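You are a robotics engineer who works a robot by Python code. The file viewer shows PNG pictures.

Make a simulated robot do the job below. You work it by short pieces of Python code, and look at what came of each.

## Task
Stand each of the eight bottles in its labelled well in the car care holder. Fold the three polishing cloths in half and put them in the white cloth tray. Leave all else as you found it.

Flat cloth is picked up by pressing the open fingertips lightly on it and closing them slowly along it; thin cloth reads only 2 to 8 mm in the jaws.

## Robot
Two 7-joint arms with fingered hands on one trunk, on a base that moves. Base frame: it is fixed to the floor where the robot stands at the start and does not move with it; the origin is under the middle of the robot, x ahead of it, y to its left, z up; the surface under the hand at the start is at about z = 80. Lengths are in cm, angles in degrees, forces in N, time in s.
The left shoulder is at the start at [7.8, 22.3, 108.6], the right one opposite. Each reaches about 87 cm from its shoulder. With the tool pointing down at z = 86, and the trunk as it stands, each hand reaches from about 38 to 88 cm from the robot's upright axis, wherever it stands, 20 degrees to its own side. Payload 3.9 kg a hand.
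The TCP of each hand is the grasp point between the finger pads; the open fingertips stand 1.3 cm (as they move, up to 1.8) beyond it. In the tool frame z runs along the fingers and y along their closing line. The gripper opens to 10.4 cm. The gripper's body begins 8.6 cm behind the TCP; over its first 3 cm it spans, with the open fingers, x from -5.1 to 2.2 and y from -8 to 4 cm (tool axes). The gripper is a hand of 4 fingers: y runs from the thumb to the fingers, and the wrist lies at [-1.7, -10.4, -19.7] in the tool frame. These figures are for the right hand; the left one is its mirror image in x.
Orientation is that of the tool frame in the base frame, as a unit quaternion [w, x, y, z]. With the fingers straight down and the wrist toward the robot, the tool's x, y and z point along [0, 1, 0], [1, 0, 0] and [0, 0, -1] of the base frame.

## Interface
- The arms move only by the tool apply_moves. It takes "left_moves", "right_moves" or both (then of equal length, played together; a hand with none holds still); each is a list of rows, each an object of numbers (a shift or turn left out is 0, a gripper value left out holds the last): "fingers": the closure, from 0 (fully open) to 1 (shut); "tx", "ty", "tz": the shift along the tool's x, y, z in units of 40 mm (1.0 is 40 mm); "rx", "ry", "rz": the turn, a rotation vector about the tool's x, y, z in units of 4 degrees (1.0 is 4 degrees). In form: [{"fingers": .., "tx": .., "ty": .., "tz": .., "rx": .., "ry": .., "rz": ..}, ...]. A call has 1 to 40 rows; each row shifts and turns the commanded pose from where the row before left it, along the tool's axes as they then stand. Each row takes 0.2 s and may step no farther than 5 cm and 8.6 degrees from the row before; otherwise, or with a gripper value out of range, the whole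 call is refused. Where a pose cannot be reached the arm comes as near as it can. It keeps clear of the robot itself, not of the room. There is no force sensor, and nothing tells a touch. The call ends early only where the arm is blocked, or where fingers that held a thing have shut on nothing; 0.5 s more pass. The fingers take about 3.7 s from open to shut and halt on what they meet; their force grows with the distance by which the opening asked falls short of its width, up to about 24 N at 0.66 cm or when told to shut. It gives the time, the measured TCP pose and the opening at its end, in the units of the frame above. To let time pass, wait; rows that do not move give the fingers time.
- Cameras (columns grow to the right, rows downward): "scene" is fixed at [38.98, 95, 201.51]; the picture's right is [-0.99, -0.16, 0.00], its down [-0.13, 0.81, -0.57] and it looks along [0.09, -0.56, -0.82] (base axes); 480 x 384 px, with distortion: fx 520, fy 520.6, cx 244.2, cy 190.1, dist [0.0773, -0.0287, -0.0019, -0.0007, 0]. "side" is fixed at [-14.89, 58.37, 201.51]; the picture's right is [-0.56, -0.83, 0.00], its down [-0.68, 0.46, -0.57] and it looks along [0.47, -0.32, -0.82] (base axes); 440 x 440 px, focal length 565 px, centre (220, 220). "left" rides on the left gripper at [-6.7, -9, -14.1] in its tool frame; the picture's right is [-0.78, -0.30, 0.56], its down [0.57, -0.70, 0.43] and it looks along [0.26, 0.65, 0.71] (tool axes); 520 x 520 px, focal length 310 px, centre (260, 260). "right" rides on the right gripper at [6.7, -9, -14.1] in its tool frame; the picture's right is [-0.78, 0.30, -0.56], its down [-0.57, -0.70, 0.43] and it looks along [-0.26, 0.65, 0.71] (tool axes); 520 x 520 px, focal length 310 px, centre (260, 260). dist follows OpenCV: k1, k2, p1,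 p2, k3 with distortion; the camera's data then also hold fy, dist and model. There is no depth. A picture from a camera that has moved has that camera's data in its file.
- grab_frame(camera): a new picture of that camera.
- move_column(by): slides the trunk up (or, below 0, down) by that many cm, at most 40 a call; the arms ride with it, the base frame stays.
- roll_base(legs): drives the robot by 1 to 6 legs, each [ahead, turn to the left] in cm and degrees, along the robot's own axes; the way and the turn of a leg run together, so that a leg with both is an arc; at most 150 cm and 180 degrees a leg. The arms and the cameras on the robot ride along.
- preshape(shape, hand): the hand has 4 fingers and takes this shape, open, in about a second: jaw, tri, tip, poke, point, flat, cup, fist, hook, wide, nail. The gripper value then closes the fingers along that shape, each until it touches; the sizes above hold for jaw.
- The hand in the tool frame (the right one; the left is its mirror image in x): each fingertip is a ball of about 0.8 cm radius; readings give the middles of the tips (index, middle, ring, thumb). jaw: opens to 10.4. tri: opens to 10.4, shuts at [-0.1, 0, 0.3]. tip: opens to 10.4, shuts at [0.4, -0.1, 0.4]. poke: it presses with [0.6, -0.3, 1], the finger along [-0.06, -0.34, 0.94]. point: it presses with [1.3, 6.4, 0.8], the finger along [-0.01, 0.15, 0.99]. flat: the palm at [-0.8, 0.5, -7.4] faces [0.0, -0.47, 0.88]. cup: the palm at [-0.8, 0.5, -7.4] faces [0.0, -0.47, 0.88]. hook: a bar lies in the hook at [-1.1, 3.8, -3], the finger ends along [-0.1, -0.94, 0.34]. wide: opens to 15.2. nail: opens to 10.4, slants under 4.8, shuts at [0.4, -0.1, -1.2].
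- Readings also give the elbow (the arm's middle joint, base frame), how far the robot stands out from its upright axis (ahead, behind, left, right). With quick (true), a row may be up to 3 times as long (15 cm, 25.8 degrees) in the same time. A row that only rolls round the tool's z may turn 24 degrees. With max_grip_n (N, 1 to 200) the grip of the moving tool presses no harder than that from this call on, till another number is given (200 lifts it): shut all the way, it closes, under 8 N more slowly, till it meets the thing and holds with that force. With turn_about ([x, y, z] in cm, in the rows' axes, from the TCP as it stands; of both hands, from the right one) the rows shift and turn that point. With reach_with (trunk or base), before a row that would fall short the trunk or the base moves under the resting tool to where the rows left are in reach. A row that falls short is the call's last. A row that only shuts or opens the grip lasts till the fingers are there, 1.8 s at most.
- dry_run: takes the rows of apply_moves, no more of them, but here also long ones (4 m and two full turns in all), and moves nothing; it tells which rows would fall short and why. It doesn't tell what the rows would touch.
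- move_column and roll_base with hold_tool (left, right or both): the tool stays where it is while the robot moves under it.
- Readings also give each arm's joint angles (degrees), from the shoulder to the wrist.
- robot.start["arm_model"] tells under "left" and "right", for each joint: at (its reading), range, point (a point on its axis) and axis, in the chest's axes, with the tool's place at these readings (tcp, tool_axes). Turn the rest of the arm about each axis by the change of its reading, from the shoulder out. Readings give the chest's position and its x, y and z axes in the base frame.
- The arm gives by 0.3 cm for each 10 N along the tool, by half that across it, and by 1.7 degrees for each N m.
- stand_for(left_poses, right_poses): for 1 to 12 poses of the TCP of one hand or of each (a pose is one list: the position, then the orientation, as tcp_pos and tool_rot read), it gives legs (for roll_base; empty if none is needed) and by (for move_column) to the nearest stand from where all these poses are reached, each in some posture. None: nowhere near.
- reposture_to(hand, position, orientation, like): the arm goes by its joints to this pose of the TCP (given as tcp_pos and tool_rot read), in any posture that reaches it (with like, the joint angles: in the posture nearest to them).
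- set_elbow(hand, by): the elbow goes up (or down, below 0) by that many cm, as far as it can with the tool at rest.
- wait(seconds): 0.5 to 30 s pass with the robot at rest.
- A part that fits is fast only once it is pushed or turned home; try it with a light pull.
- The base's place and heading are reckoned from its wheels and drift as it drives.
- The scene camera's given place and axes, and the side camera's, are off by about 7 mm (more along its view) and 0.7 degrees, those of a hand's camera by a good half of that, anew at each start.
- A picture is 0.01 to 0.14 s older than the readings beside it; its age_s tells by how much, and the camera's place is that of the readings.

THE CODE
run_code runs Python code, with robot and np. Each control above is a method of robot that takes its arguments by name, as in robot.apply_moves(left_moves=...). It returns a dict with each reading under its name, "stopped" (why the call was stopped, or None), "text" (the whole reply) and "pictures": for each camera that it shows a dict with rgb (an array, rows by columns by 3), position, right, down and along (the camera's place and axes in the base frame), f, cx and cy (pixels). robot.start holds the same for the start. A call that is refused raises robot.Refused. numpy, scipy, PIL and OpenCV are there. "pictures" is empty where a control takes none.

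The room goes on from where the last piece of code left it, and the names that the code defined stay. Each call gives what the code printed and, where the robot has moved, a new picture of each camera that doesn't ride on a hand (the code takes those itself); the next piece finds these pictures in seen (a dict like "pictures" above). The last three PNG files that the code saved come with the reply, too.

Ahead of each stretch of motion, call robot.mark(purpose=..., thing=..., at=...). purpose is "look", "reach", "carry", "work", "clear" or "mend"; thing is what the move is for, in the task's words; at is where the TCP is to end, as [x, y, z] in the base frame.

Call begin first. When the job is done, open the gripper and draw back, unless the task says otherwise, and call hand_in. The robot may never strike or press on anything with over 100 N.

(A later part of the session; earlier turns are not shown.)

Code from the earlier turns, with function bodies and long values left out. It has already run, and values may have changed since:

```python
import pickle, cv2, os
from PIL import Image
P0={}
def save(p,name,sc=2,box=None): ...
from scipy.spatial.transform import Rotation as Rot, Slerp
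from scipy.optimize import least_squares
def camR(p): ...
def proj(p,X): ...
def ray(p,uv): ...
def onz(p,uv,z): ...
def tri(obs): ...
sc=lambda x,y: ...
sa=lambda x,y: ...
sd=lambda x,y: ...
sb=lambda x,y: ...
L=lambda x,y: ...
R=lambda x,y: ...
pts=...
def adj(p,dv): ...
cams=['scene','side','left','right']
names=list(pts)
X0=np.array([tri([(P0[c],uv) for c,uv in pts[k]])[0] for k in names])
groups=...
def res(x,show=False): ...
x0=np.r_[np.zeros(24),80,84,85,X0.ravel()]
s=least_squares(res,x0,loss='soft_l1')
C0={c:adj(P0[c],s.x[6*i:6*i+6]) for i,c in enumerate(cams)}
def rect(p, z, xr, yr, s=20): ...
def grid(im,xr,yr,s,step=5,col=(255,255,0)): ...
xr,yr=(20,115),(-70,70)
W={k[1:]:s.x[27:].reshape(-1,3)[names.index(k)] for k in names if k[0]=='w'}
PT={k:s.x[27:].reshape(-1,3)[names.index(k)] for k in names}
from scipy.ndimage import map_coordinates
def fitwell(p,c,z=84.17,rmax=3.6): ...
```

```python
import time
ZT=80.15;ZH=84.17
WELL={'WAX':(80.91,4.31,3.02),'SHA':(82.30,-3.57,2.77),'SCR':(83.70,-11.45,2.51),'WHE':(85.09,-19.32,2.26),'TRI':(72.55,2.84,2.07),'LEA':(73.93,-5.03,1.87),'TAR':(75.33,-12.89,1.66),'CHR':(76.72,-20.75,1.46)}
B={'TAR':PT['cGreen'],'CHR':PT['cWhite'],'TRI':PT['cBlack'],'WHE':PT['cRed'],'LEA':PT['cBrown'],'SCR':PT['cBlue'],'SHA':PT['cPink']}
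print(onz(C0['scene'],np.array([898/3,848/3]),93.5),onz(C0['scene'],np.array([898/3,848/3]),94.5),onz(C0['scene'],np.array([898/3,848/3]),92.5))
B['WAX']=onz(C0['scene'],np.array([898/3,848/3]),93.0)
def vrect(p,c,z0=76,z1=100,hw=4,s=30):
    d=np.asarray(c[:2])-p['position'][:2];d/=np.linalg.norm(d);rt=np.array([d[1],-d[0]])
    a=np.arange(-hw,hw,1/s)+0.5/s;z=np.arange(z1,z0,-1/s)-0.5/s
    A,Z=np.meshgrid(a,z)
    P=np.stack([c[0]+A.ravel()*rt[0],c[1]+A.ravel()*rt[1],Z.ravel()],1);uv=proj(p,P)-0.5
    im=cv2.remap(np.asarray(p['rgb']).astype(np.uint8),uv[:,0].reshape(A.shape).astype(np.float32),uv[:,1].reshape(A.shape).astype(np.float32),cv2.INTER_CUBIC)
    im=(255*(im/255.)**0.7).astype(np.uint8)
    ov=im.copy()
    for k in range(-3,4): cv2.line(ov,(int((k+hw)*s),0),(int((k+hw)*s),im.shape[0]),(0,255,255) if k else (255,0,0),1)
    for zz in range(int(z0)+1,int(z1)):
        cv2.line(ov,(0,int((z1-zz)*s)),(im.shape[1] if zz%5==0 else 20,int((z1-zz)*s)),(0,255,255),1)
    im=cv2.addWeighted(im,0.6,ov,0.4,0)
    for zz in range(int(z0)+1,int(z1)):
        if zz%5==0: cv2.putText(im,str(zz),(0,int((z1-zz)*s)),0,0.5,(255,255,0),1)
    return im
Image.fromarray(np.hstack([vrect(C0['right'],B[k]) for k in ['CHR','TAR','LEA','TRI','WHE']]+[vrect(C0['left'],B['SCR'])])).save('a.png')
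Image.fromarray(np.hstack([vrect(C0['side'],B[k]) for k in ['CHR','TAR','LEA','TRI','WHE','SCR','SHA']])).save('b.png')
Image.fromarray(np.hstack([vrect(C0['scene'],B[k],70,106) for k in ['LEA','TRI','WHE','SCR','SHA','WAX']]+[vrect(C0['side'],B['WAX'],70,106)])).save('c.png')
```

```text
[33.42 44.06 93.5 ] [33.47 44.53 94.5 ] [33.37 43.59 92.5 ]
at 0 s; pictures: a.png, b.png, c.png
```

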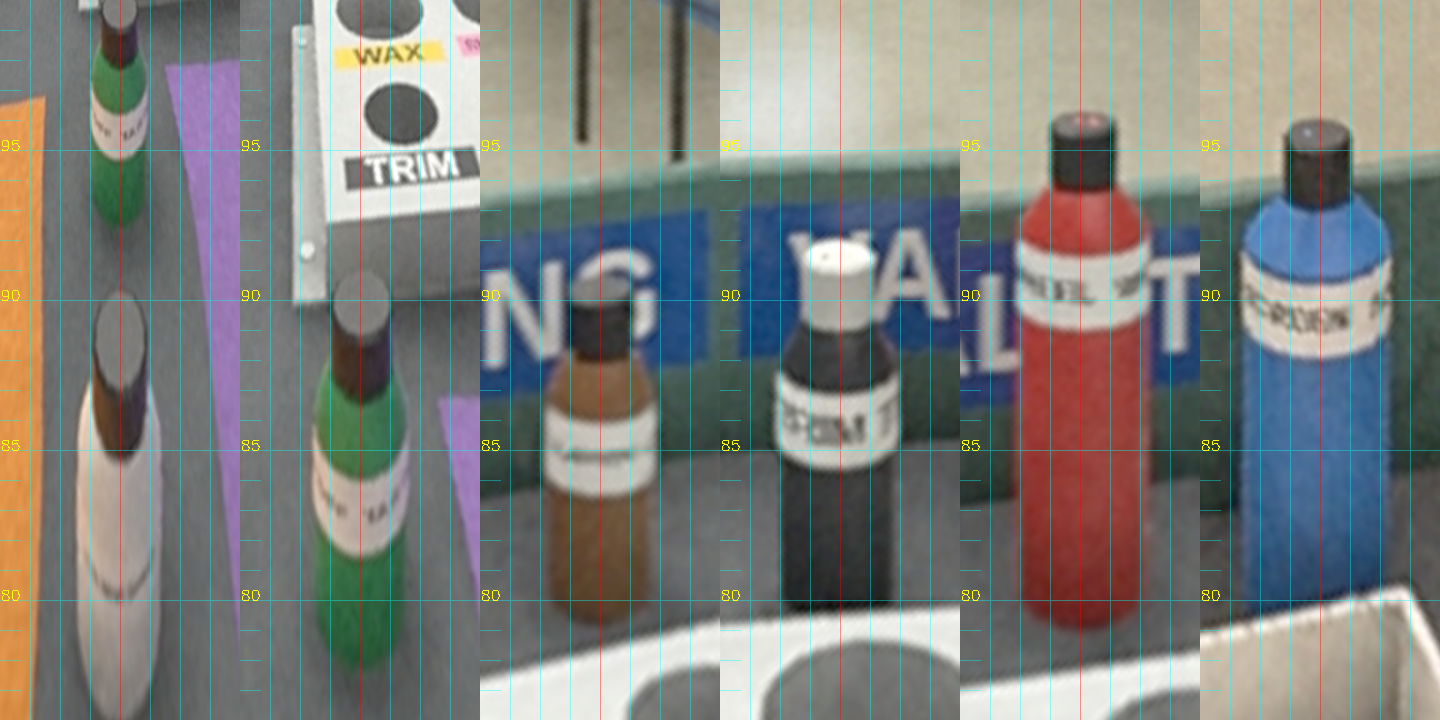

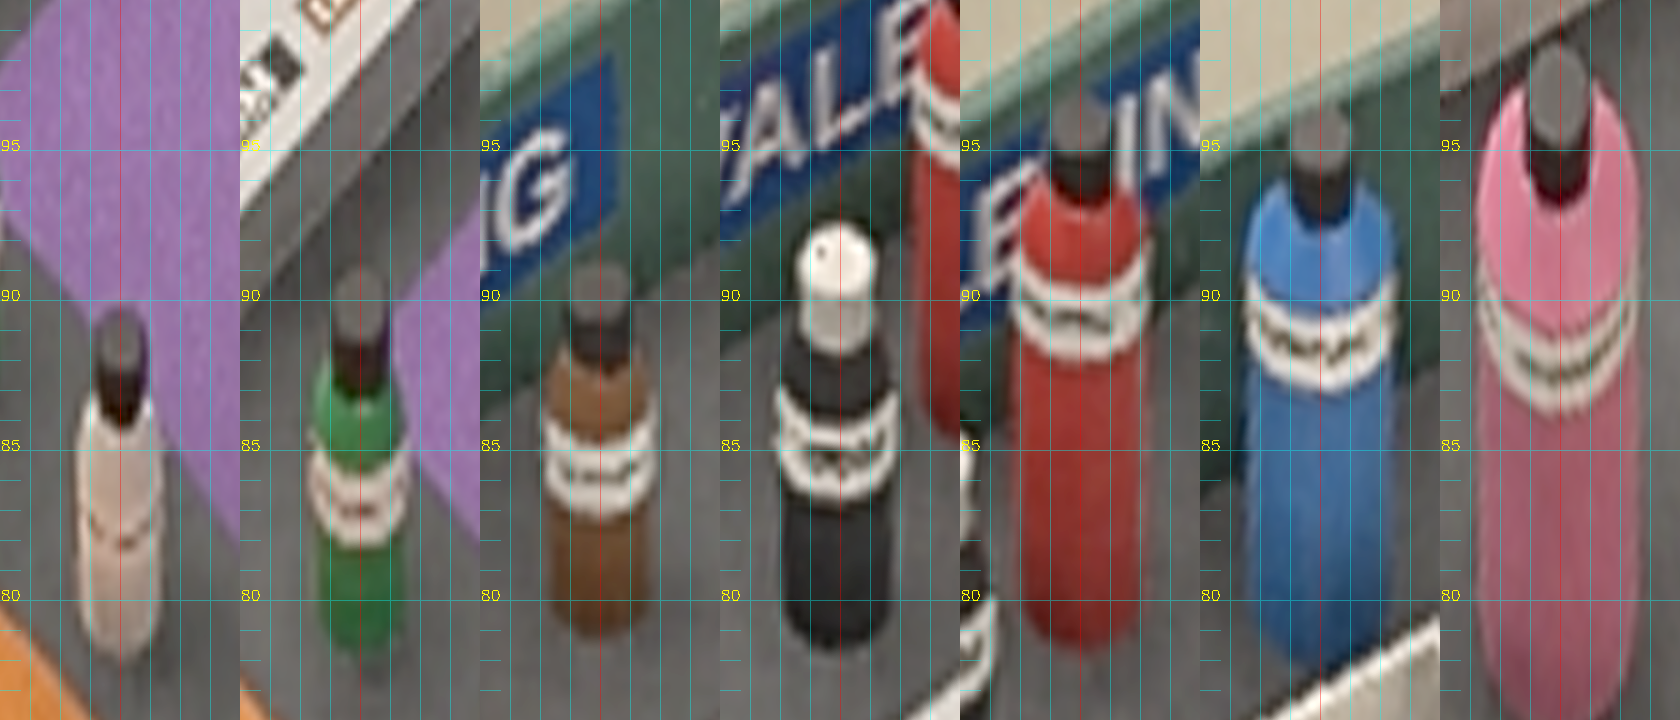

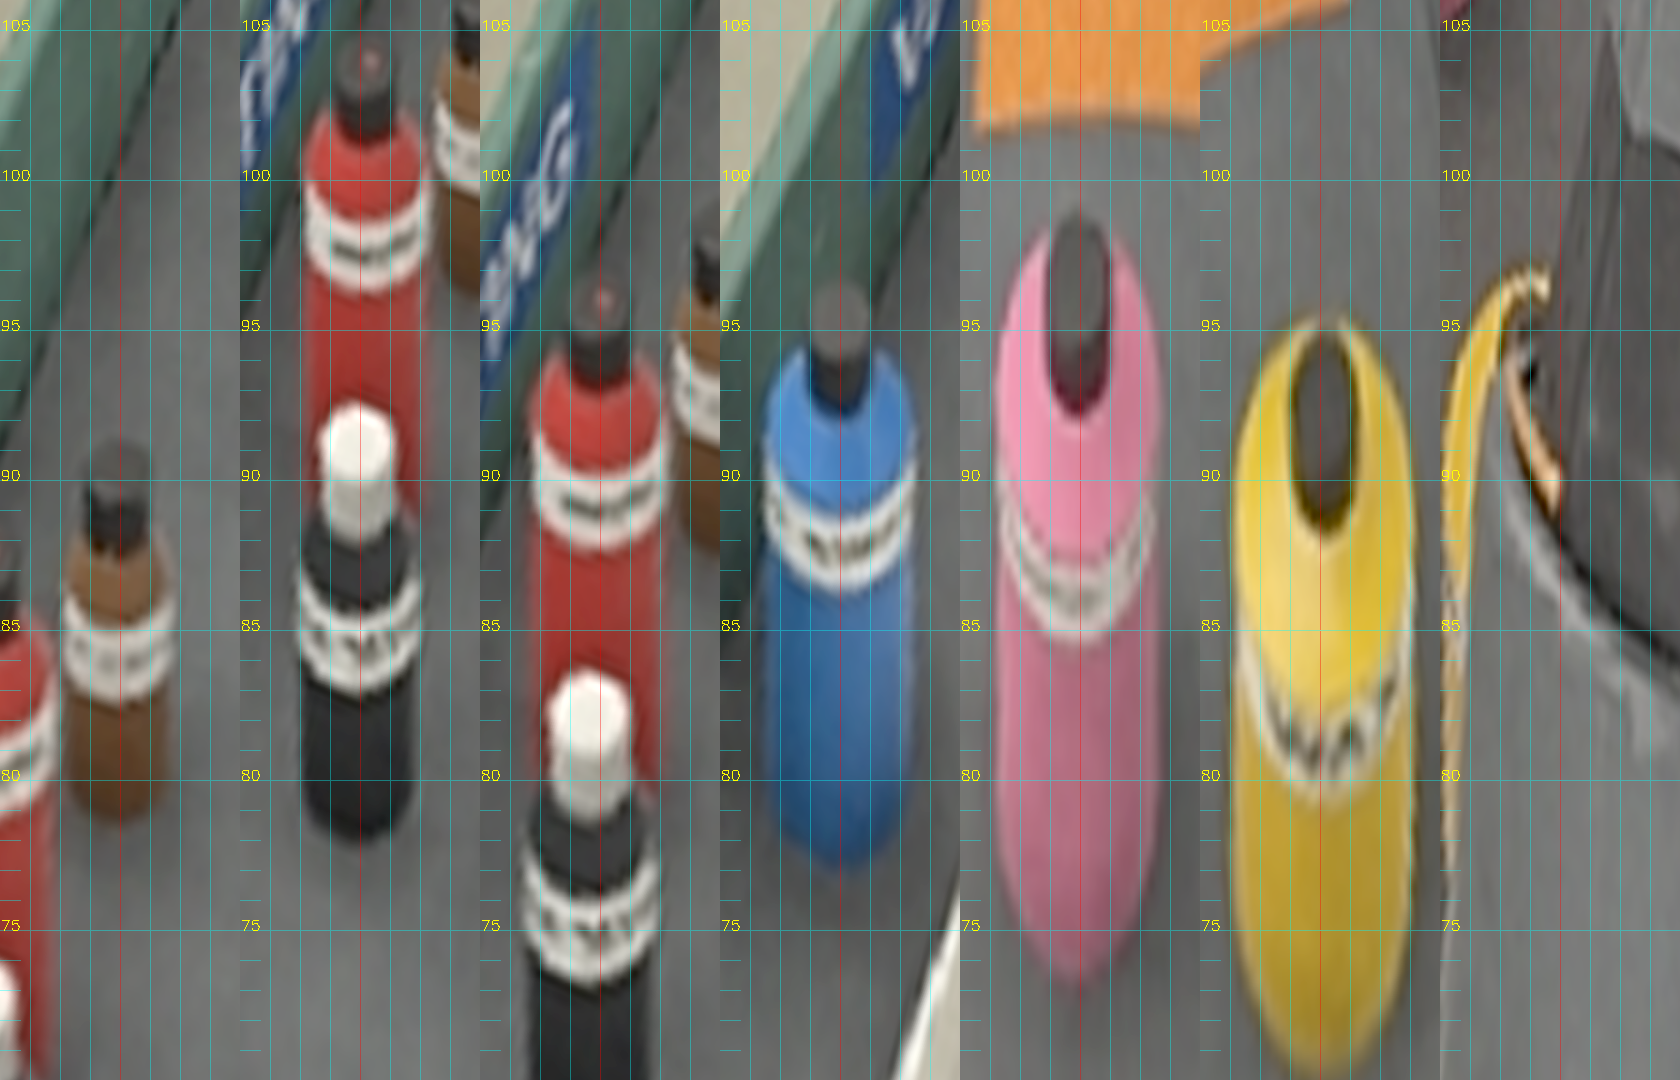

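```python
def draw(p,segs,sc=3,box=None,col=(0,255,0),pts=None):
    im=np.asarray(p['rgb']).astype(np.uint8);o=np.zeros(2)
    if box: im=im[box[1]:box[3],box[0]:box[2]];o=np.array(box[:2])
    im=cv2.resize(im,None,fx=sc,fy=sc,interpolation=cv2.INTER_CUBIC)
    for sgm in segs:
        uv=(proj(p,sgm)-o)*sc-0.5
        cv2.polylines(im,[np.round(uv*16).astype(np.int32)],False,col,1,cv2.LINE_AA,4)
    if pts is not None:
        for q in pts: cv2.circle(im,tuple(np.round(((np.asarray(q)-o)*sc-0.5)*16).astype(int).tolist()),24,(255,0,255),-1,cv2.LINE_AA,4)
    return im
def boxs(x0,x1,y0,y1,z0,z1):
    o=[np.array([[x0,y0,z],[x1,y0,z],[x1,y1,z],[x0,y1,z],[x0,y0,z]]) for z in (z0,z1)]
    return o+[np.array([[x,y,z0],[x,y,z1]]) for x in (x0,x1) for y in (y0,y1)]
print(tri([(C0['scene'],np.array([1180,545])/3),(C0['side'],np.array([1135,1165])/3)]))
print(tri([(C0['scene'],np.array([1210,400])/3),(C0['side'],np.array([1040,860])/3)]))
print('estop',tri([(C0['scene'],np.array([1021,860])/3),(C0['side'],np.array([873,1238])/3)]))
sg=boxs(-10,14,-12,12,88,120)+boxs(-24,24,-24,24,0,25)
Image.fromarray(draw(C0['scene'],sg)).save('a.png');Image.fromarray(draw(C0['side'],sg)).save('b.png')
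def Rtool(yaw,pitch=0):
    return Rot.from_euler('z',yaw,degrees=True)*Rot.from_euler('y',-pitch,degrees=True)*Rot.from_matrix([[0,1,0],[1,0,0],[0,0,-1]])
def q(R): x=R.as_quat();return [float(x[3]),float(x[0]),float(x[1]),float(x[2])]
def fromq(w): return Rot.from_quat([w[1],w[2],w[3],w[0]])
def pose(p,yaw,pitch=0): return [float(v) for v in p]+q(Rtool(yaw,pitch))
r=robot.stand_for(right_poses=[pose([97.2,-11.4,89.5],10),pose([96.6,-1.6,95],15),pose([96.6,-1.6,103],15),pose([73.9,-5,90],10)],left_poses=[pose([94.2,22,94.5],0),pose([92.4,5.8,90.5],-10),pose([83.7,-11.5,101],-20)])
print(r['text'])
```

```text
(array([ 3.6 , -1.2 , 69.48]), [[8.9, 12.9], [2.6, -20.1]])
(array([ 13.32,  10.47, 108.94]), [[0.8, 1.8], [0.7, -2.3]])
estop (array([15.11, 11.53, 25.71]), [[0.1, 0.3], [0.1, -0.3]])
legs: [[0.0, -31.0], [43.73, 0.0], [0.0, 46.0]]
by: 10.0
at 0 s; pictures: scene, side, a.png, b.png
```

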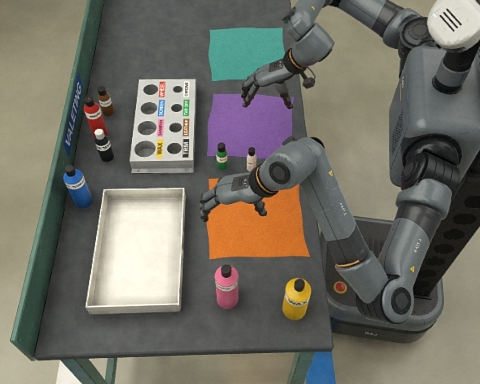

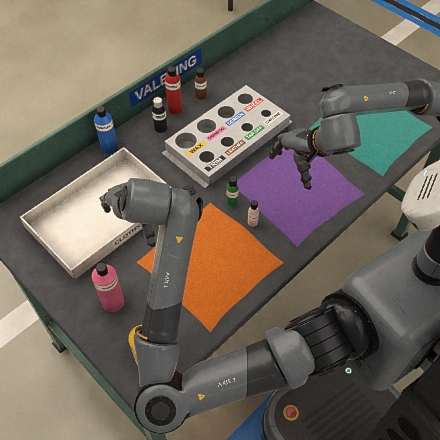

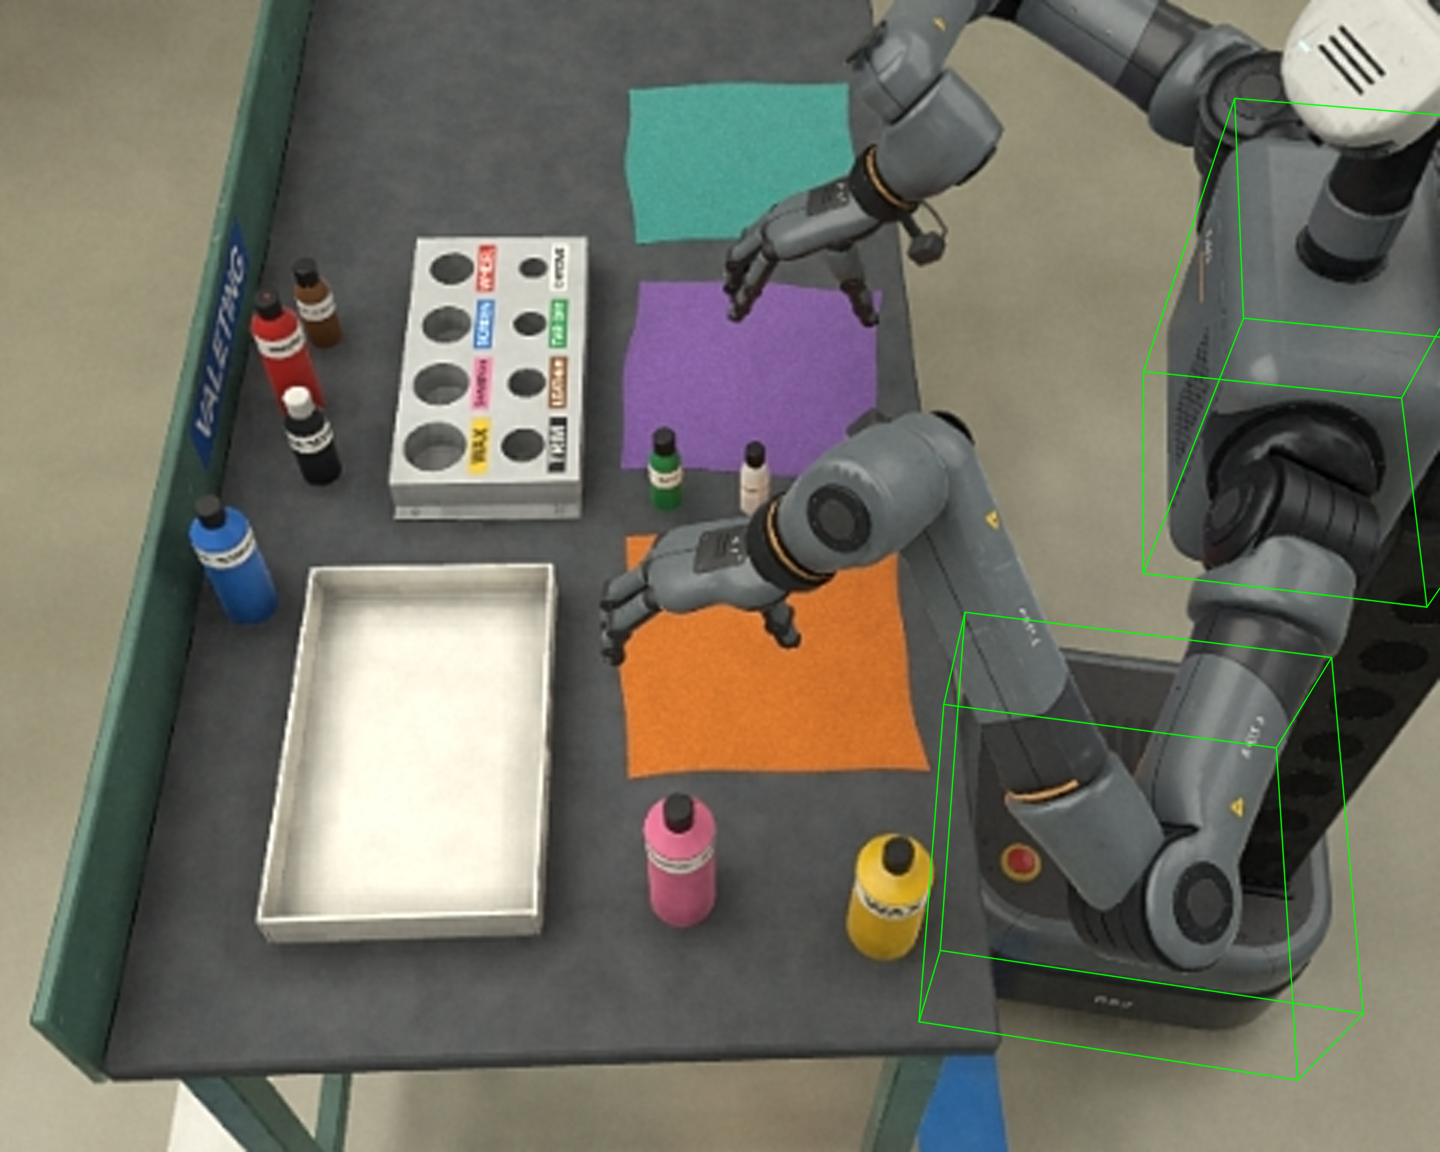

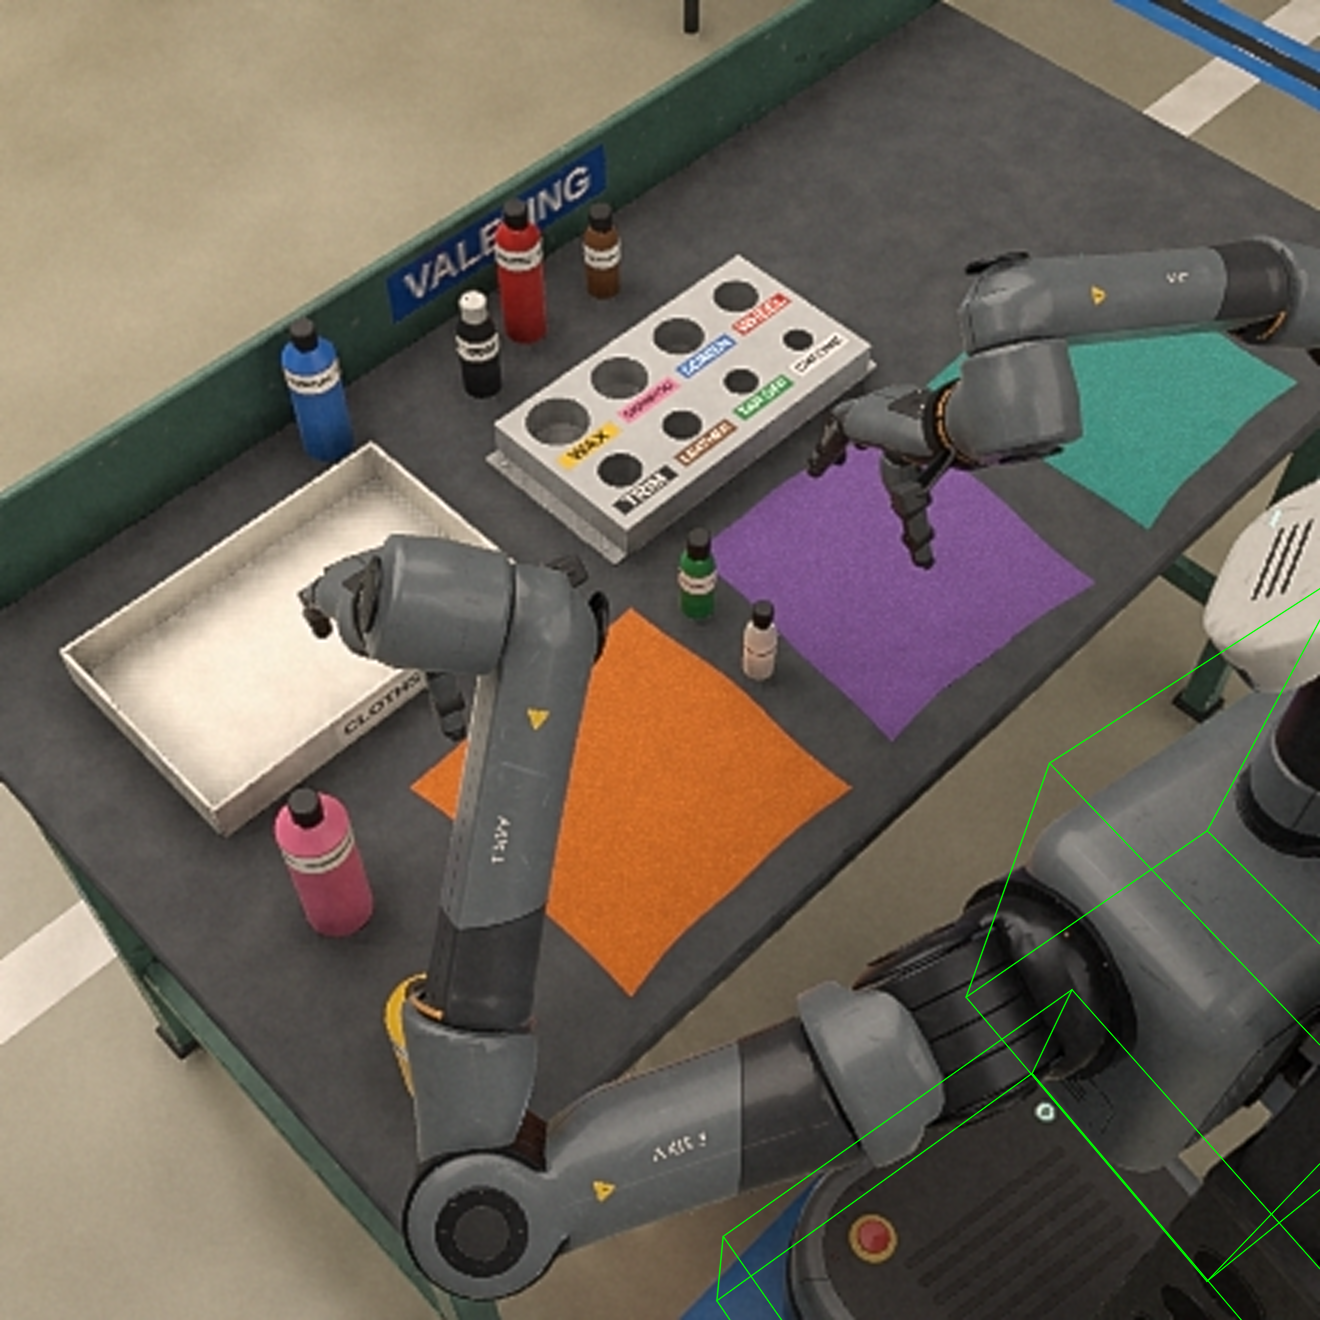

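```python
ST=dict(robot.start)
def upd(r):
    global ST
    for k,v in r.items():
        if k not in('pictures',): ST[k]=v
    return r
def cur(h): return np.array(ST[h+'_tcp_pos'],float),fromq(ST[h+'_tool_rot'])
def torows(p0,R0,poses,fing=None):
    rows=[];p,Rr=p0,R0
    for i,(pn,Rn) in enumerate(poses):
        t=Rr.inv().apply(pn-p)/4;rv=np.degrees((Rr.inv()*Rn).as_rotvec())/4
        row=dict(tx=float(t[0]),ty=float(t[1]),tz=float(t[2]),rx=float(rv[0]),ry=float(rv[1]),rz=float(rv[2]))
        if fing is not None and fing[i] is not None: row['fingers']=float(fing[i])
        rows.append(row);p,Rr=pn,Rn
    return rows
def dense(p0,R0,wps,blend=3.0):
    """wps: list of (pos,Rot or None); polyline with rounded corners -> dense arrays"""
    P=[np.asarray(p0,float)];RR=[R0]
    for w in wps: P.append(np.asarray(w[0],float));RR.append(w[1] if w[1] is not None else RR[-1])
    n=len(P);out=[];us=[]
    ln=[max(np.linalg.norm(P[i+1]-P[i]),1e-6) for i in range(n-1)]
    bl=[0]+[min(blend,ln[i-1]*0.45,ln[i]*0.45) for i in range(1,n-1)]+[0]
    for i in range(n-1):
        a,b=bl[i]/ln[i],1-bl[i+1]/ln[i]
        for t in np.linspace(a,b,40): out.append(P[i]+t*(P[i+1]-P[i]));us.append(i+t)
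        if i<n-2:
            A=P[i]+b*(P[i+1]-P[i]);c=bl[i+1]/ln[i+1];Cc=P[i+1]+c*(P[i+2]-P[i+1])
            for t in np.linspace(0,1,20)[1:-1]:
                out.append((1-t)**2*A+2*t*(1-t)*P[i+1]+t*t*Cc);us.append(i+b+t*(1+c-b))
    us=np.clip(np.array(us),0,n-1)
    return np.array(out),us,Slerp(np.arange(n),Rot.concatenate(RR))
def path(p0,R0,wps,v=4.2,w=7.5,blend=3.0,n=None,acc=1.4):
    P,us,sl=dense(p0,R0,wps,blend);Rs=sl(us)
    dp=np.linalg.norm(np.diff(P,axis=0),axis=1);dr=np.degrees((Rs[:-1].inv()*Rs[1:]).magnitude())
    S=np.r_[0,np.cumsum(np.maximum(dp/v,dr/w)+1e-9)]
    T=S[-1];a=min(1.0,acc/v)
    def prof(N):
        k=np.arange(N)+0.5;return np.minimum(1,np.minimum(k*a,(N-k)*a))
    N=1
    while prof(N).sum()<T: N+=1
    if n: N=max(N,n)
    st=prof(N);sv=np.cumsum(st)/st.sum()*T
    pp=np.stack([np.interp(sv,S,P[:,j]) for j in range(3)],1);uu=np.interp(sv,S,us)
    return [(pp[i],sl(uu[i])) for i in range(N)]
def dry(h,wps,base=(0,0,0)):
    # targets as they would lie if the base stood at base=(x,y,heading)
    Rb=Rot.from_euler('z',-base[2],degrees=True)
    w2=[(Rb.apply(np.asarray(p,float)-[base[0],base[1],0]),Rb*Rr) for p,Rr in wps]
    p0,R0=cur(h)
    r=robot.dry_run(**{h+'_moves':torows(p0,R0,w2)});return r['text']
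for d in (15,17,19):
    print(d,dry('right',[([90,-11.4,100],Rtool(10)),([97.2,-11.4,95],Rtool(10)),([97.2,-11.4,89.5],Rtool(10)),([96.6,-1.6,101],Rtool(15)),([96.6,-1.6,94.8],Rtool(15)),([85,-19.3,101],Rtool(10))],(d,0,0)))
print(dry('right',[([58.3,4.2,95],Rtool(10)),([58.3,4.2,89],Rtool(10)),([58.3,4.2,96],Rtool(10)),([75.3,-12.9,95],Rtool(10)),([75.3,-12.9,89],Rtool(10)),([49.85,3.6,95],Rtool(10)),([49.85,3.6,88],Rtool(10)),([76.7,-20.75,94],Rtool(10)),([76.7,-20.75,88],Rtool(10))]))
```

```text
15 right hand would fall short: row 2, 3, 4, 5, 6 (row 2: joint 7 at its end (1 is at the shoulder); short by 4.0 cm and 0.0 degrees; another posture of the arm reaches the last pose; with reach_with the robot looks for a place from which the rows are in reach)
right fingertips at the last pose, as now bent (base frame): [[75.6, -17.1, 100.7], [76.1, -19.3, 100.6], [76.4, -21.7, 101.0], [64.1, -20.3, 100.9]]
17 right hand would fall short: row 2, 3, 4, 5 (row 2: joint 7 at its end (1 is at the shoulder); short by 1.0 cm and 0.0 degrees; another posture of the arm reaches the last pose; with reach_with the robot looks for a place from which the rows are in reach)
right fingertips at the last pose, as now bent (base frame): [[73.6, -17.1, 100.7], [74.1, -19.3, 100.6], [74.4, -21.7, 101.0], [62.1, -20.3, 100.9]]
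19 every row is in reach
right fingertips at the last pose, as now bent (base frame): [[71.6, -17.1, 100.7], [72.1, -19.3, 100.6], [72.4, -21.7, 101.0], [60.1, -20.3, 100.9]]
right hand would fall short: row 9 (row 9: joint 7 at its end (1 is at the shoulder); short by 5.0 cm and 1.0 degrees; another posture of the arm reaches the last pose; with reach_with the robot looks for a place from which the rows are in reach)
right fingertips at the last pose, as now bent (base frame): [[82.3, -18.5, 87.7], [82.8, -20.8, 87.6], [83.1, -23.2, 88.0], [70.8, -21.8, 87.9]]
at 0 s; pictures: scene, side
```

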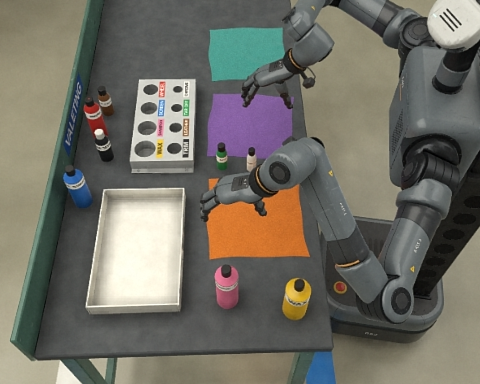

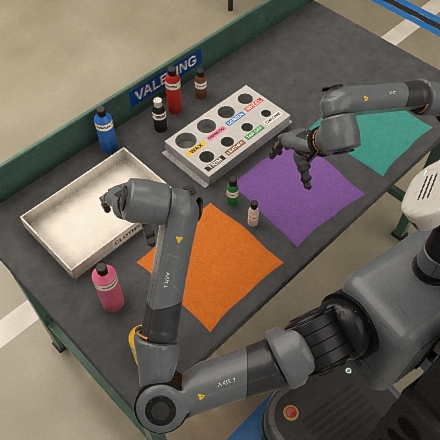

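```python
AM=robot.start['arm_model']
def rod(a,t):
    K=np.array([[0,-a[2],a[1]],[a[2],0,-a[0]],[-a[1],a[0],0]]);return np.eye(3)+np.sin(t)*K+(1-np.cos(t))*K@K
MD={}
for h in AM:
    m=AM[h];ax=np.array(m['axis'],float);ax/=np.linalg.norm(ax,axis=1)[:,None]
    MD[h]=dict(at=np.array(m['at']),ax=ax,pt=np.array(m['point'],float),tcp=np.array(m['tcp'],float),R=Rot.from_matrix(np.array(m['tool_axes']).T).as_matrix(),rng=np.array(m['range'],float))
def fk(h,j):
    m=MD[h];Rm=np.eye(3);t=np.zeros(3);ps=[];axs=[]
    for i in range(7):
        ps.append(Rm@m['pt'][i]+t);axs.append(Rm@m['ax'][i])
        Ri=rod(m['ax'][i],np.radians(j[i]-m['at'][i]))
        t=t+Rm@(m['pt'][i]-Ri@m['pt'][i]);Rm=Rm@Ri
    return Rm@m['tcp']+t,Rm@m['R'],np.array(ps),np.array(axs)
def tochest(p,Rr,base):
    Rb=Rot.from_euler('z',-base[2],degrees=True)
    return Rb.apply(np.asarray(p,float)-[base[0],base[1],base[3]]),(Rb*Rr).as_matrix()
def ik(h,p,Rr,j0,base=(0,0,0,108.44),center=0.3,it=80):
    pc,Rc=tochest(p,Rr,base);j=np.array(j0,float);rng=MD[h]['rng']
    for k in range(it):
        t,Rm,ps,axs=fk(h,j)
        e=np.r_[pc-t,20*Rot.from_matrix(Rc@Rm.T).as_rotvec()]
        J=np.vstack([np.cross(axs,t-ps).T,20*axs.T])
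        Ji=J.T@np.linalg.inv(J@J.T+0.5*np.eye(6))
        lo=np.maximum(j-rng[:,0],1);hi=np.maximum(rng[:,1]-j,1)
        g=center*np.clip(100*(1/lo**2-1/hi**2),-.2,.2)*(k<it-10)
        d=Ji@e+(np.eye(7)-np.linalg.pinv(J)@J)@g
        d=np.degrees(d);d*=min(1,10/np.abs(d).max()) if np.abs(d).max()>0 else 1
        j=np.clip(j+d,rng[:,0],rng[:,1])
    t,Rm,ps,axs=fk(h,j)
    err=np.linalg.norm(np.r_[pc-t,20*Rot.from_matrix(Rc@Rm.T).as_rotvec()])
    el=Rot.from_euler('z',base[2],degrees=True).apply(ps[3])+[base[0],base[1],base[3]]
    return j,err,np.minimum(j-rng[:,0],rng[:,1]-j).min(),el
jr=ST['right_joint angles'];jl=ST['left_joint angles']
def chain(h,L_,j0,base):
    j=j0
    for nm,p,Rr in L_:
        j,e,m,el=ik(h,p,Rr,j,base);print(h[0],nm,np.round(j).astype(int),'err %.1f marg %.0f'%(e,m),'elbow',np.round(el))
    return j
for yaw in (10,30):
  for zc in (108.44,115):
    print('yaw',yaw,zc)
    j=chain('right',[('green',[58.3,4.2,89],Rtool(yaw)),('TAR',[75.3,-12.9,89],Rtool(yaw)),('white',[49.85,3.6,88],Rtool(yaw)),('CHR',[76.7,-20.75,88],Rtool(yaw))],jr,(0,0,0,zc))
    j=chain('right',[('brown',[97.2,-11.4,89.5],Rtool(yaw)),('LEA',[73.9,-5,89.5],Rtool(yaw)),('red',[96.6,-1.6,94.8],Rtool(yaw)),('redup',[96.6,-1.6,101],Rtool(yaw)),('WHE',[85,-19.3,95],Rtool(yaw))],j,(21,0,0,zc))
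for yaw in (10,-10,-30):
    print(yaw)
    j=chain('left',[('black',[92.4,5.8,90.5],Rtool(yaw)),('TRI',[72.5,2.8,90.5],Rtool(yaw)),('blue',[94.2,22,94.5],Rtool(yaw)),('SCR',[83.7,-11.5,101],Rtool(yaw)),('pink',[49.9,44.7,96],Rtool(yaw+40)),('SHA',[82.3,-3.6,96],Rtool(yaw)),('yellow',[33.4,44,92],Rtool(yaw+60)),('WAX',[81,4.3,92],Rtool(yaw))],jl,(21,0,0,108.44))
```

```text
yaw 10 108.44
r green [  93   43  -82   91 -113   64 -115] err 0.0 marg 51 elbow [ 36. -31. 115.]
r TAR [  85   46  -81   54  -93   50 -161] err 0.0 marg 11 elbow [ 36. -33. 112.]
r white [ 101   48  -90  109 -114   65  -99] err 0.0 marg 35 elbow [ 35. -32. 119.]
r CHR [  80   50  -77   49  -88   49 -172] err 0.8 marg 0 elbow [ 35. -36. 110.]
r brown [  86   43  -81   50  -92   51 -162] err 0.0 marg 10 elbow [ 57. -31. 112.]
r LEA [  94   64  -86  112 -112   61 -113] err 0.0 marg 32 elbow [ 52. -39. 118.]
r red [  95   31  -82   43  -92   57 -156] err 0.0 marg 16 elbow [ 59. -25. 115.]
r redup [ 100   31  -81   39  -90   62 -159] err 0.0 marg 13 elbow [ 58. -24. 117.]
r WHE [  86   75  -79   90  -94   55 -152] err 0.0 marg 20 elbow [ 48. -44. 116.]
yaw 10 115
r green [  89   40  -86   89 -119   60 -111] err 0.0 marg 45 elbow [ 37. -30. 119.]
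r TAR [  81   43  -84   52  -94   44 -160] err 0.0 marg 12 elbow [ 36. -33. 116.]
r white [  96   43  -95  107 -122   62  -93] err 0.0 marg 37 elbow [ 36. -30. 123.]
r CHR [  75   47  -78   46  -88   43 -172] err 1.2 marg 0 elbow [ 35. -35. 114.]
r brown [  82   40  -83   47  -93   45 -162] err 0.0 marg 10 elbow [ 58. -31. 116.]
r LEA [  90   60  -90  111 -121   57 -107] err 0.0 marg 33 elbow [ 53. -38. 122.]
r red [  90   30  -85   43  -94   51 -153] err 0.0 marg 19 elbow [ 59. -25. 118.]
r redup [  95   31  -83   43  -92   56 -156] err 0.0 marg 16 elbow [ 59. -25. 121.]
r WHE [  84   73  -85   90  -98   48 -148] err 0.0 marg 24 elbow [ 49. -44. 122.]
yaw 30 108.44
r green [  89   47  -81   90 -104   53 -142] err 0.0 marg 30 elbow [ 36. -33. 114.]
r TAR [  76   42  -63   46  -88   55 -172] err 8.3 marg 0 elbow [ 36. -33. 108.]
r white [  91   53  -82  109 -111   56 -126] err 0.0 marg 35 elbow [ 34. -36. 115.]
r CHR [  73   43  -57   35  -84   57 -172] err 13.8 marg 0 elbow [ 35. -33. 107.]
r brown [  78   39  -62   41  -89   55 -172] err 8.6 marg 0 elbow [ 58. -31. 108.]
r LEA [  84   68  -78  110 -104   52 -143] err 0.0 marg 29 elbow [ 51. -42. 115.]
r red [  88   30  -69   37  -88   57 -172] err 5.2 marg 0 elbow [ 59. -25. 112.]
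r redup [  94   29  -67   33  -87   63 -172] err 5.8 marg 0 elbow [ 59. -24. 114.]
r WHE [  67   70  -54   84  -88   60 -172] err 3.9 marg 0 elbow [ 48. -44. 110.]
yaw 30 115
r green [  86   44  -86   88 -110   47 -138] err 0.0 marg 34 elbow [ 36. -32. 118.]
r TAR [  71   39  -64   43  -88   49 -172] err 9.3 marg 0 elbow [ 36. -32. 111.]
r white [  86   50  -87  107 -120   52 -121] err 0.0 marg 37 elbow [ 35. -35. 119.]
r CHR [  69   38  -58   30  -82   51 -172] err 15.6 marg 0 elbow [ 35. -32. 111.]
r brown [  73   35  -63   38  -89   50 -172] err 9.7 marg 0 elbow [ 57. -30. 112.]
r LEA [  81   65  -84  108 -112   46 -138] err 0.0 marg 34 elbow [ 52. -41. 119.]
r red [  83   29  -71   38  -88   51 -172] err 5.3 marg 0 elbow [ 59. -25. 115.]
r redup [  88   30  -69   37  -88   57 -172] err 5.2 marg 0 elbow [ 59. -25. 118.]
r WHE [  64   70  -61   84  -89   52 -172] err 3.9 marg 0 elbow [ 48. -45. 115.]
10
l black [ 74  37 -65  83  46 -79  72] err 0.0 marg 36 elbow [ 57.  31. 106.]
l TRI [ 88  55 -85 129  54 -86 107] err 0.0 marg 15 elbow [ 55.  37. 114.]
l blue [ 81  60 -74  87  63 -66  61] err 0.0 marg 49 elbow [ 53.  39. 112.]
l SCR [108  26 -86  82  74 -82  92] err 0.0 marg 33 elbow [ 57.  20. 120.]
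l pink [ 88 147 -95 144  65 -69  76] err 10.7 marg 0 elbow [ 14.  45. 118.]
l SHA [101  40 -87 101  67 -79  96] err 0.0 marg 36 elbow [ 57.  28. 118.]
l yellow [  28  147 -124  144  -16  -20  133] err 21.3 marg 0 elbow [ 20.  41. 129.]
l WAX [-66 147  72 110  70 -62  99] err 15.0 marg 0 elbow [ 45.  39. 123.]
-10
l black [ 69  39 -58  84  50 -71  49] err 0.0 marg 44 elbow [ 56.  32. 104.]
l TRI [ 69  57 -68 131  47 -81  80] err 0.0 marg 13 elbow [ 53.  40. 107.]
l blue [ 72  59 -61  84  69 -63  33] err 0.0 marg 52 elbow [ 53.  40. 109.]
l SCR [ 99  30 -76  87  67 -76  72] err 0.0 marg 39 elbow [ 58.  23. 117.]
l pink [ 82 147 -92 144  75 -52  51] err 9.8 marg 0 elbow [ 14.  44. 119.]
l SHA [ 92  45 -79 104  63 -72  75] err 0.0 marg 40 elbow [ 57.  32. 115.]
l yellow [  26  147 -137  144  -17   17   95] err 31.6 marg 0 elbow [ 19.  40. 129.]
l WAX [-35 147  28 116  69 -12 105] err 18.4 marg 0 elbow [ 40.  38. 129.]
-30
l black [ 68  39 -53  82  61 -65  23] err 0.0 marg 50 elbow [ 56.  33. 104.]
l TRI [ 59  58 -57 130  52 -73  54] err 0.0 marg 14 elbow [ 51.  41. 104.]
l blue [ 69  56 -51  78  80 -64   4] err 0.0 marg 51 elbow [ 53.  39. 108.]
l SCR [ 92  32 -68  88  69 -70  48] err 0.0 marg 45 elbow [ 59.  25. 114.]
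l pink [ 76 147 -85 144 101 -41  17] err 9.5 marg 0 elbow [ 14.  44. 121.]
l SHA [ 85  47 -71 104  67 -65  50] err 0.0 marg 40 elbow [ 57.  33. 112.]
l yellow [  16  147 -125  144   39   24   44] err 22.5 marg 0 elbow [ 22.  40. 130.]
l WAX [-66 147  69 107  83 -35  50] err 9.9 marg 0 elbow [ 45.  39. 123.]
at 0 s; pictures: none, as the robot has not moved
```

```python
def tips(h):
    p,Rr=cur(h);return p+Rr.apply(np.array(ST[h+'_fingertips']))
def ballsegs(p,cs,r=0.8):
    o=[]
    for c in cs:
        d=c-p['position'];d/=np.linalg.norm(d);a=np.cross(d,[0,0,1]);a/=np.linalg.norm(a);b=np.cross(d,a)
        t=np.linspace(0,2*np.pi,25);o.append(c+r*(np.outer(np.cos(t),a)+np.outer(np.sin(t),b)))
    return o
def around(p,X,segs,half=30,out=480,gamma=0.7,pts=None,col=(0,255,0)):
    uv=proj(p,X)[0];H,Wd=p['rgb'].shape[:2]
    x0=int(np.clip(uv[0]-half,0,Wd-2*half));y0=int(np.clip(uv[1]-half,0,H-2*half))
    pp=dict(p);pp['rgb']=(255*(np.asarray(p['rgb'])/255.)**gamma).astype(np.uint8)
    im=draw(pp,segs,out/(2*half),(x0,y0,x0+2*half,y0+2*half),col=col,pts=pts)
    return im[:out,:out]
ims=[]
for h in('right','left'):
    T=tips(h)
    ims.append(np.hstack([around(C0[c],T.mean(0)*0.5+0.5*cur(h)[0],ballsegs(C0[c],T),hf,520) for c,hf in(('scene',40),('side',40),(h,130))]))
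Image.fromarray(np.vstack(ims)).save('a.png')
```

```text
at 0 s; pictures: a.png
```

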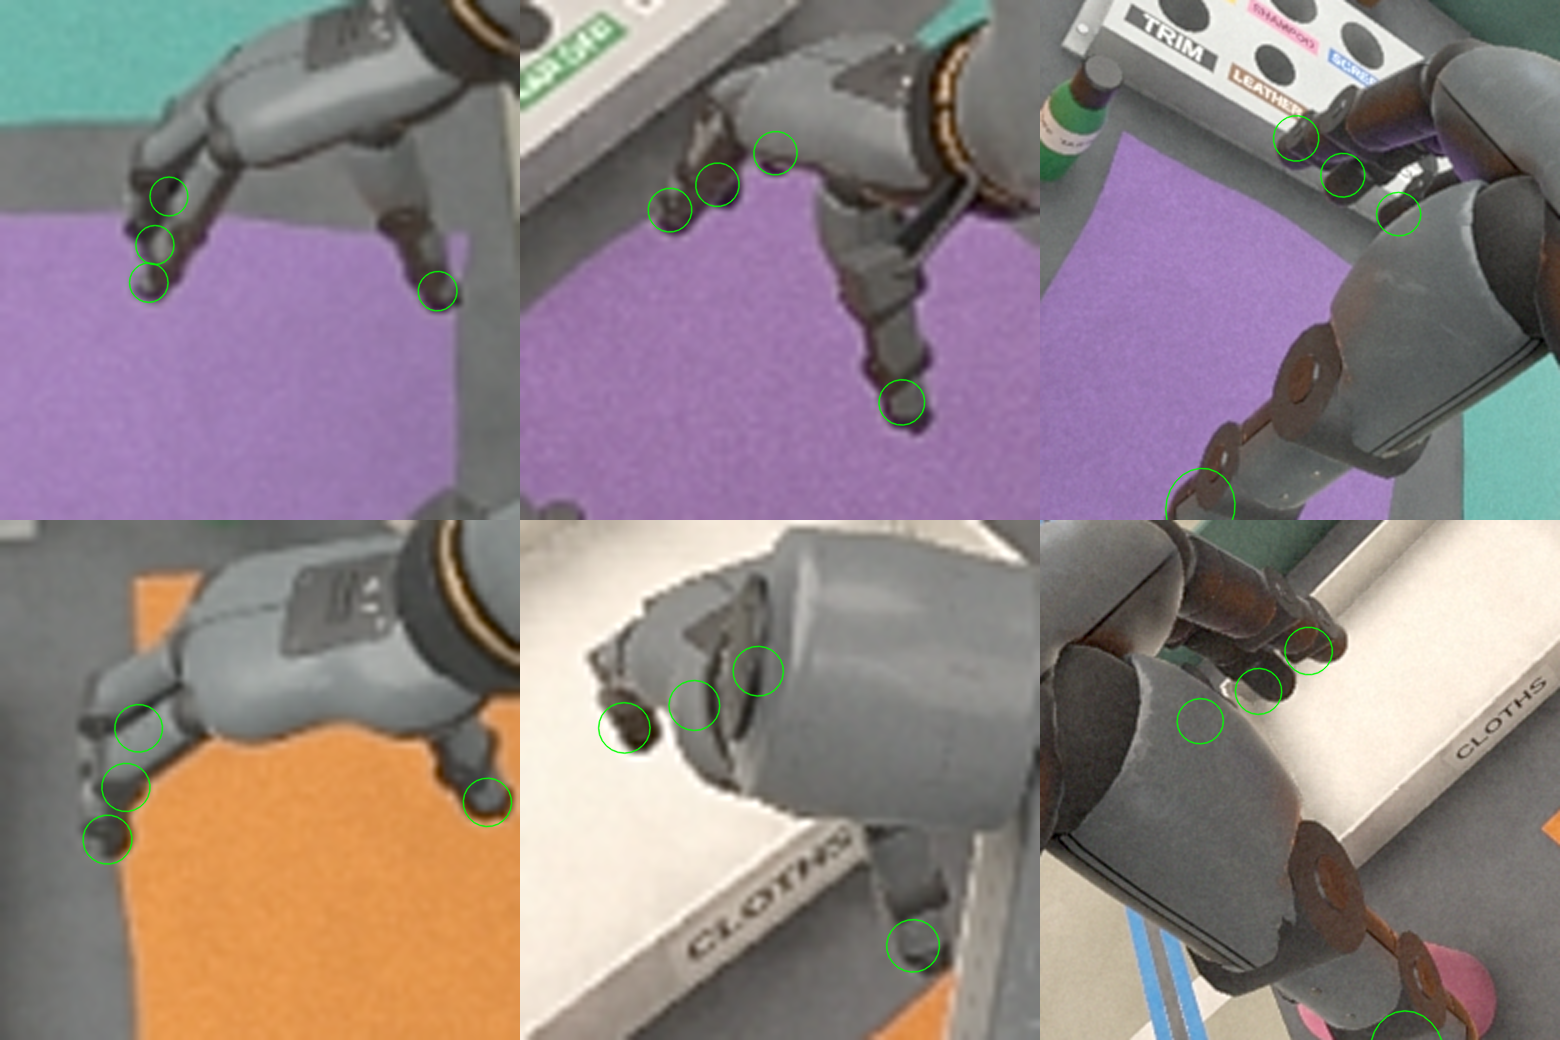

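```python
CMD={}
def mark(purpose,thing,at): robot.mark(purpose=purpose,thing=thing,at=[round(float(v),1) for v in at])
def brief(r,hs=('left','right')):
    print('t',r['t'],'stopped',r['stopped'],'chest z',ST['chest position'][2])
    for h in hs:
        p,Rr=cur(h);yaw=np.degrees(np.arctan2(*Rr.apply([0,1,0])[1::-1]))
        print(h,p,'yaw %.1f'%yaw,'zaxis',Rr.apply([0,0,1]).round(3).tolist(),'w',ST[h+'_gripper_width'],'j',np.round(ST[h+'_joint angles']).astype(int).tolist(),'elb',np.round(ST[h+'_elbow']).tolist(),'err',(p-CMD[h][0]) if h in CMD else None)
def go(h,wps,fing=None,**kw):
    p0,R0=CMD.get(h) or cur(h)
    ex={k:kw.pop(k) for k in list(kw) if k in('max_grip_n','reach_with')}
    ps=path(p0,R0,wps,**kw)
    f=None if fing is None else (fing(ps) if callable(fing) else [fing]*len(ps))
    rows=torows(p0,R0,ps,f);assert len(rows)<=40,len(rows)
    r=upd(robot.apply_moves(**{h+'_moves':rows},**ex));CMD[h]=ps[-1]
    brief(r,(h,))
    if r['stopped'] or 'short' in r['text'] : print(r['text']);CMD.pop(h)
    return r
def grab(c):
    r=robot.grab_frame(camera=c);upd(r);return r['pictures'][c]
tgt=[58.31,4.2,93.0]
mark('reach','green TAR OFF bottle',[58.3,4.2,89.3])
r=upd(robot.preshape(shape='tri',hand='right'));print(ST['right_fingertips'])
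r=go('right',[([56.5,2.8,96.5],Rtool(4)),(tgt,Rtool(5))],fing=0.45,n=9)
print(r['text'])
pr=grab('right');save(pr,'r.png',2)
```

```text
[[1.23, 5.94, 0.31], [-1.05, 6.03, 0.42], [-2.97, -0.73, -5.12], [-0.04, -5.95, 0.14]]
t 3.0 stopped None chest z 108.45
right [58.35  4.25 92.98] yaw 5.1 zaxis [-0.006, -0.0, -1.0] w 5.69 j [81, 39, -60, 90, -124, 83, -119] elb [37.0, -31.0, 110.0] err [ 0.04  0.05 -0.02]
t: 3.0
left_tcp_pos: [49.29, 35.49, 107.16]
left_tool_rot: [-0.001, 0.708, 0.707, 0.003]
left_gripper_width: 10.37
left_shape: jaw
left_fingertips: [[-1.21, 5.94, 0.32], [1.13, 5.93, 0.39], [3.49, 6.07, -0.05], [0.02, -6.05, 0.18]]
left_joint angles: [21.7, 72.0, 16.4, 126.9, 73.0, -101.2, 35.5]
left_elbow: [16.3, 49.41, 102.5]
right_tcp_pos: [58.35, 4.25, 92.98]
right_tool_rot: [-0.002, 0.675, 0.738, -0.002]
right_gripper_width: 5.69
right_shape: tri
right_fingertips: [[0.89, 3.62, 0.36], [-1.18, 3.68, 0.44], [-2.99, -0.66, -5.41], [0.06, -3.73, 0.32]]
right_joint angles: [80.6, 38.8, -59.8, 90.4, -124.1, 82.6, -119.4]
right_elbow: [36.69, -30.6, 109.6]
right joints allow a turn about the tool's z of: [110.0, -40.0]
trunk travel left (down, up): [-53.7, 40.3]
robot x, y, heading: [0.07, 0.03, 0.0]
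stands out: [65.0, 24.0, 57.0, 37.0]
chest position: [0.04, 0.03, 108.45]
chest axes: [[1.0, 0.0, -0.0003], [0.0, 1.0, -0.0002], [0.0003, 0.0002, 1.0]]
at 3 s; pictures: scene, side, r.png
```

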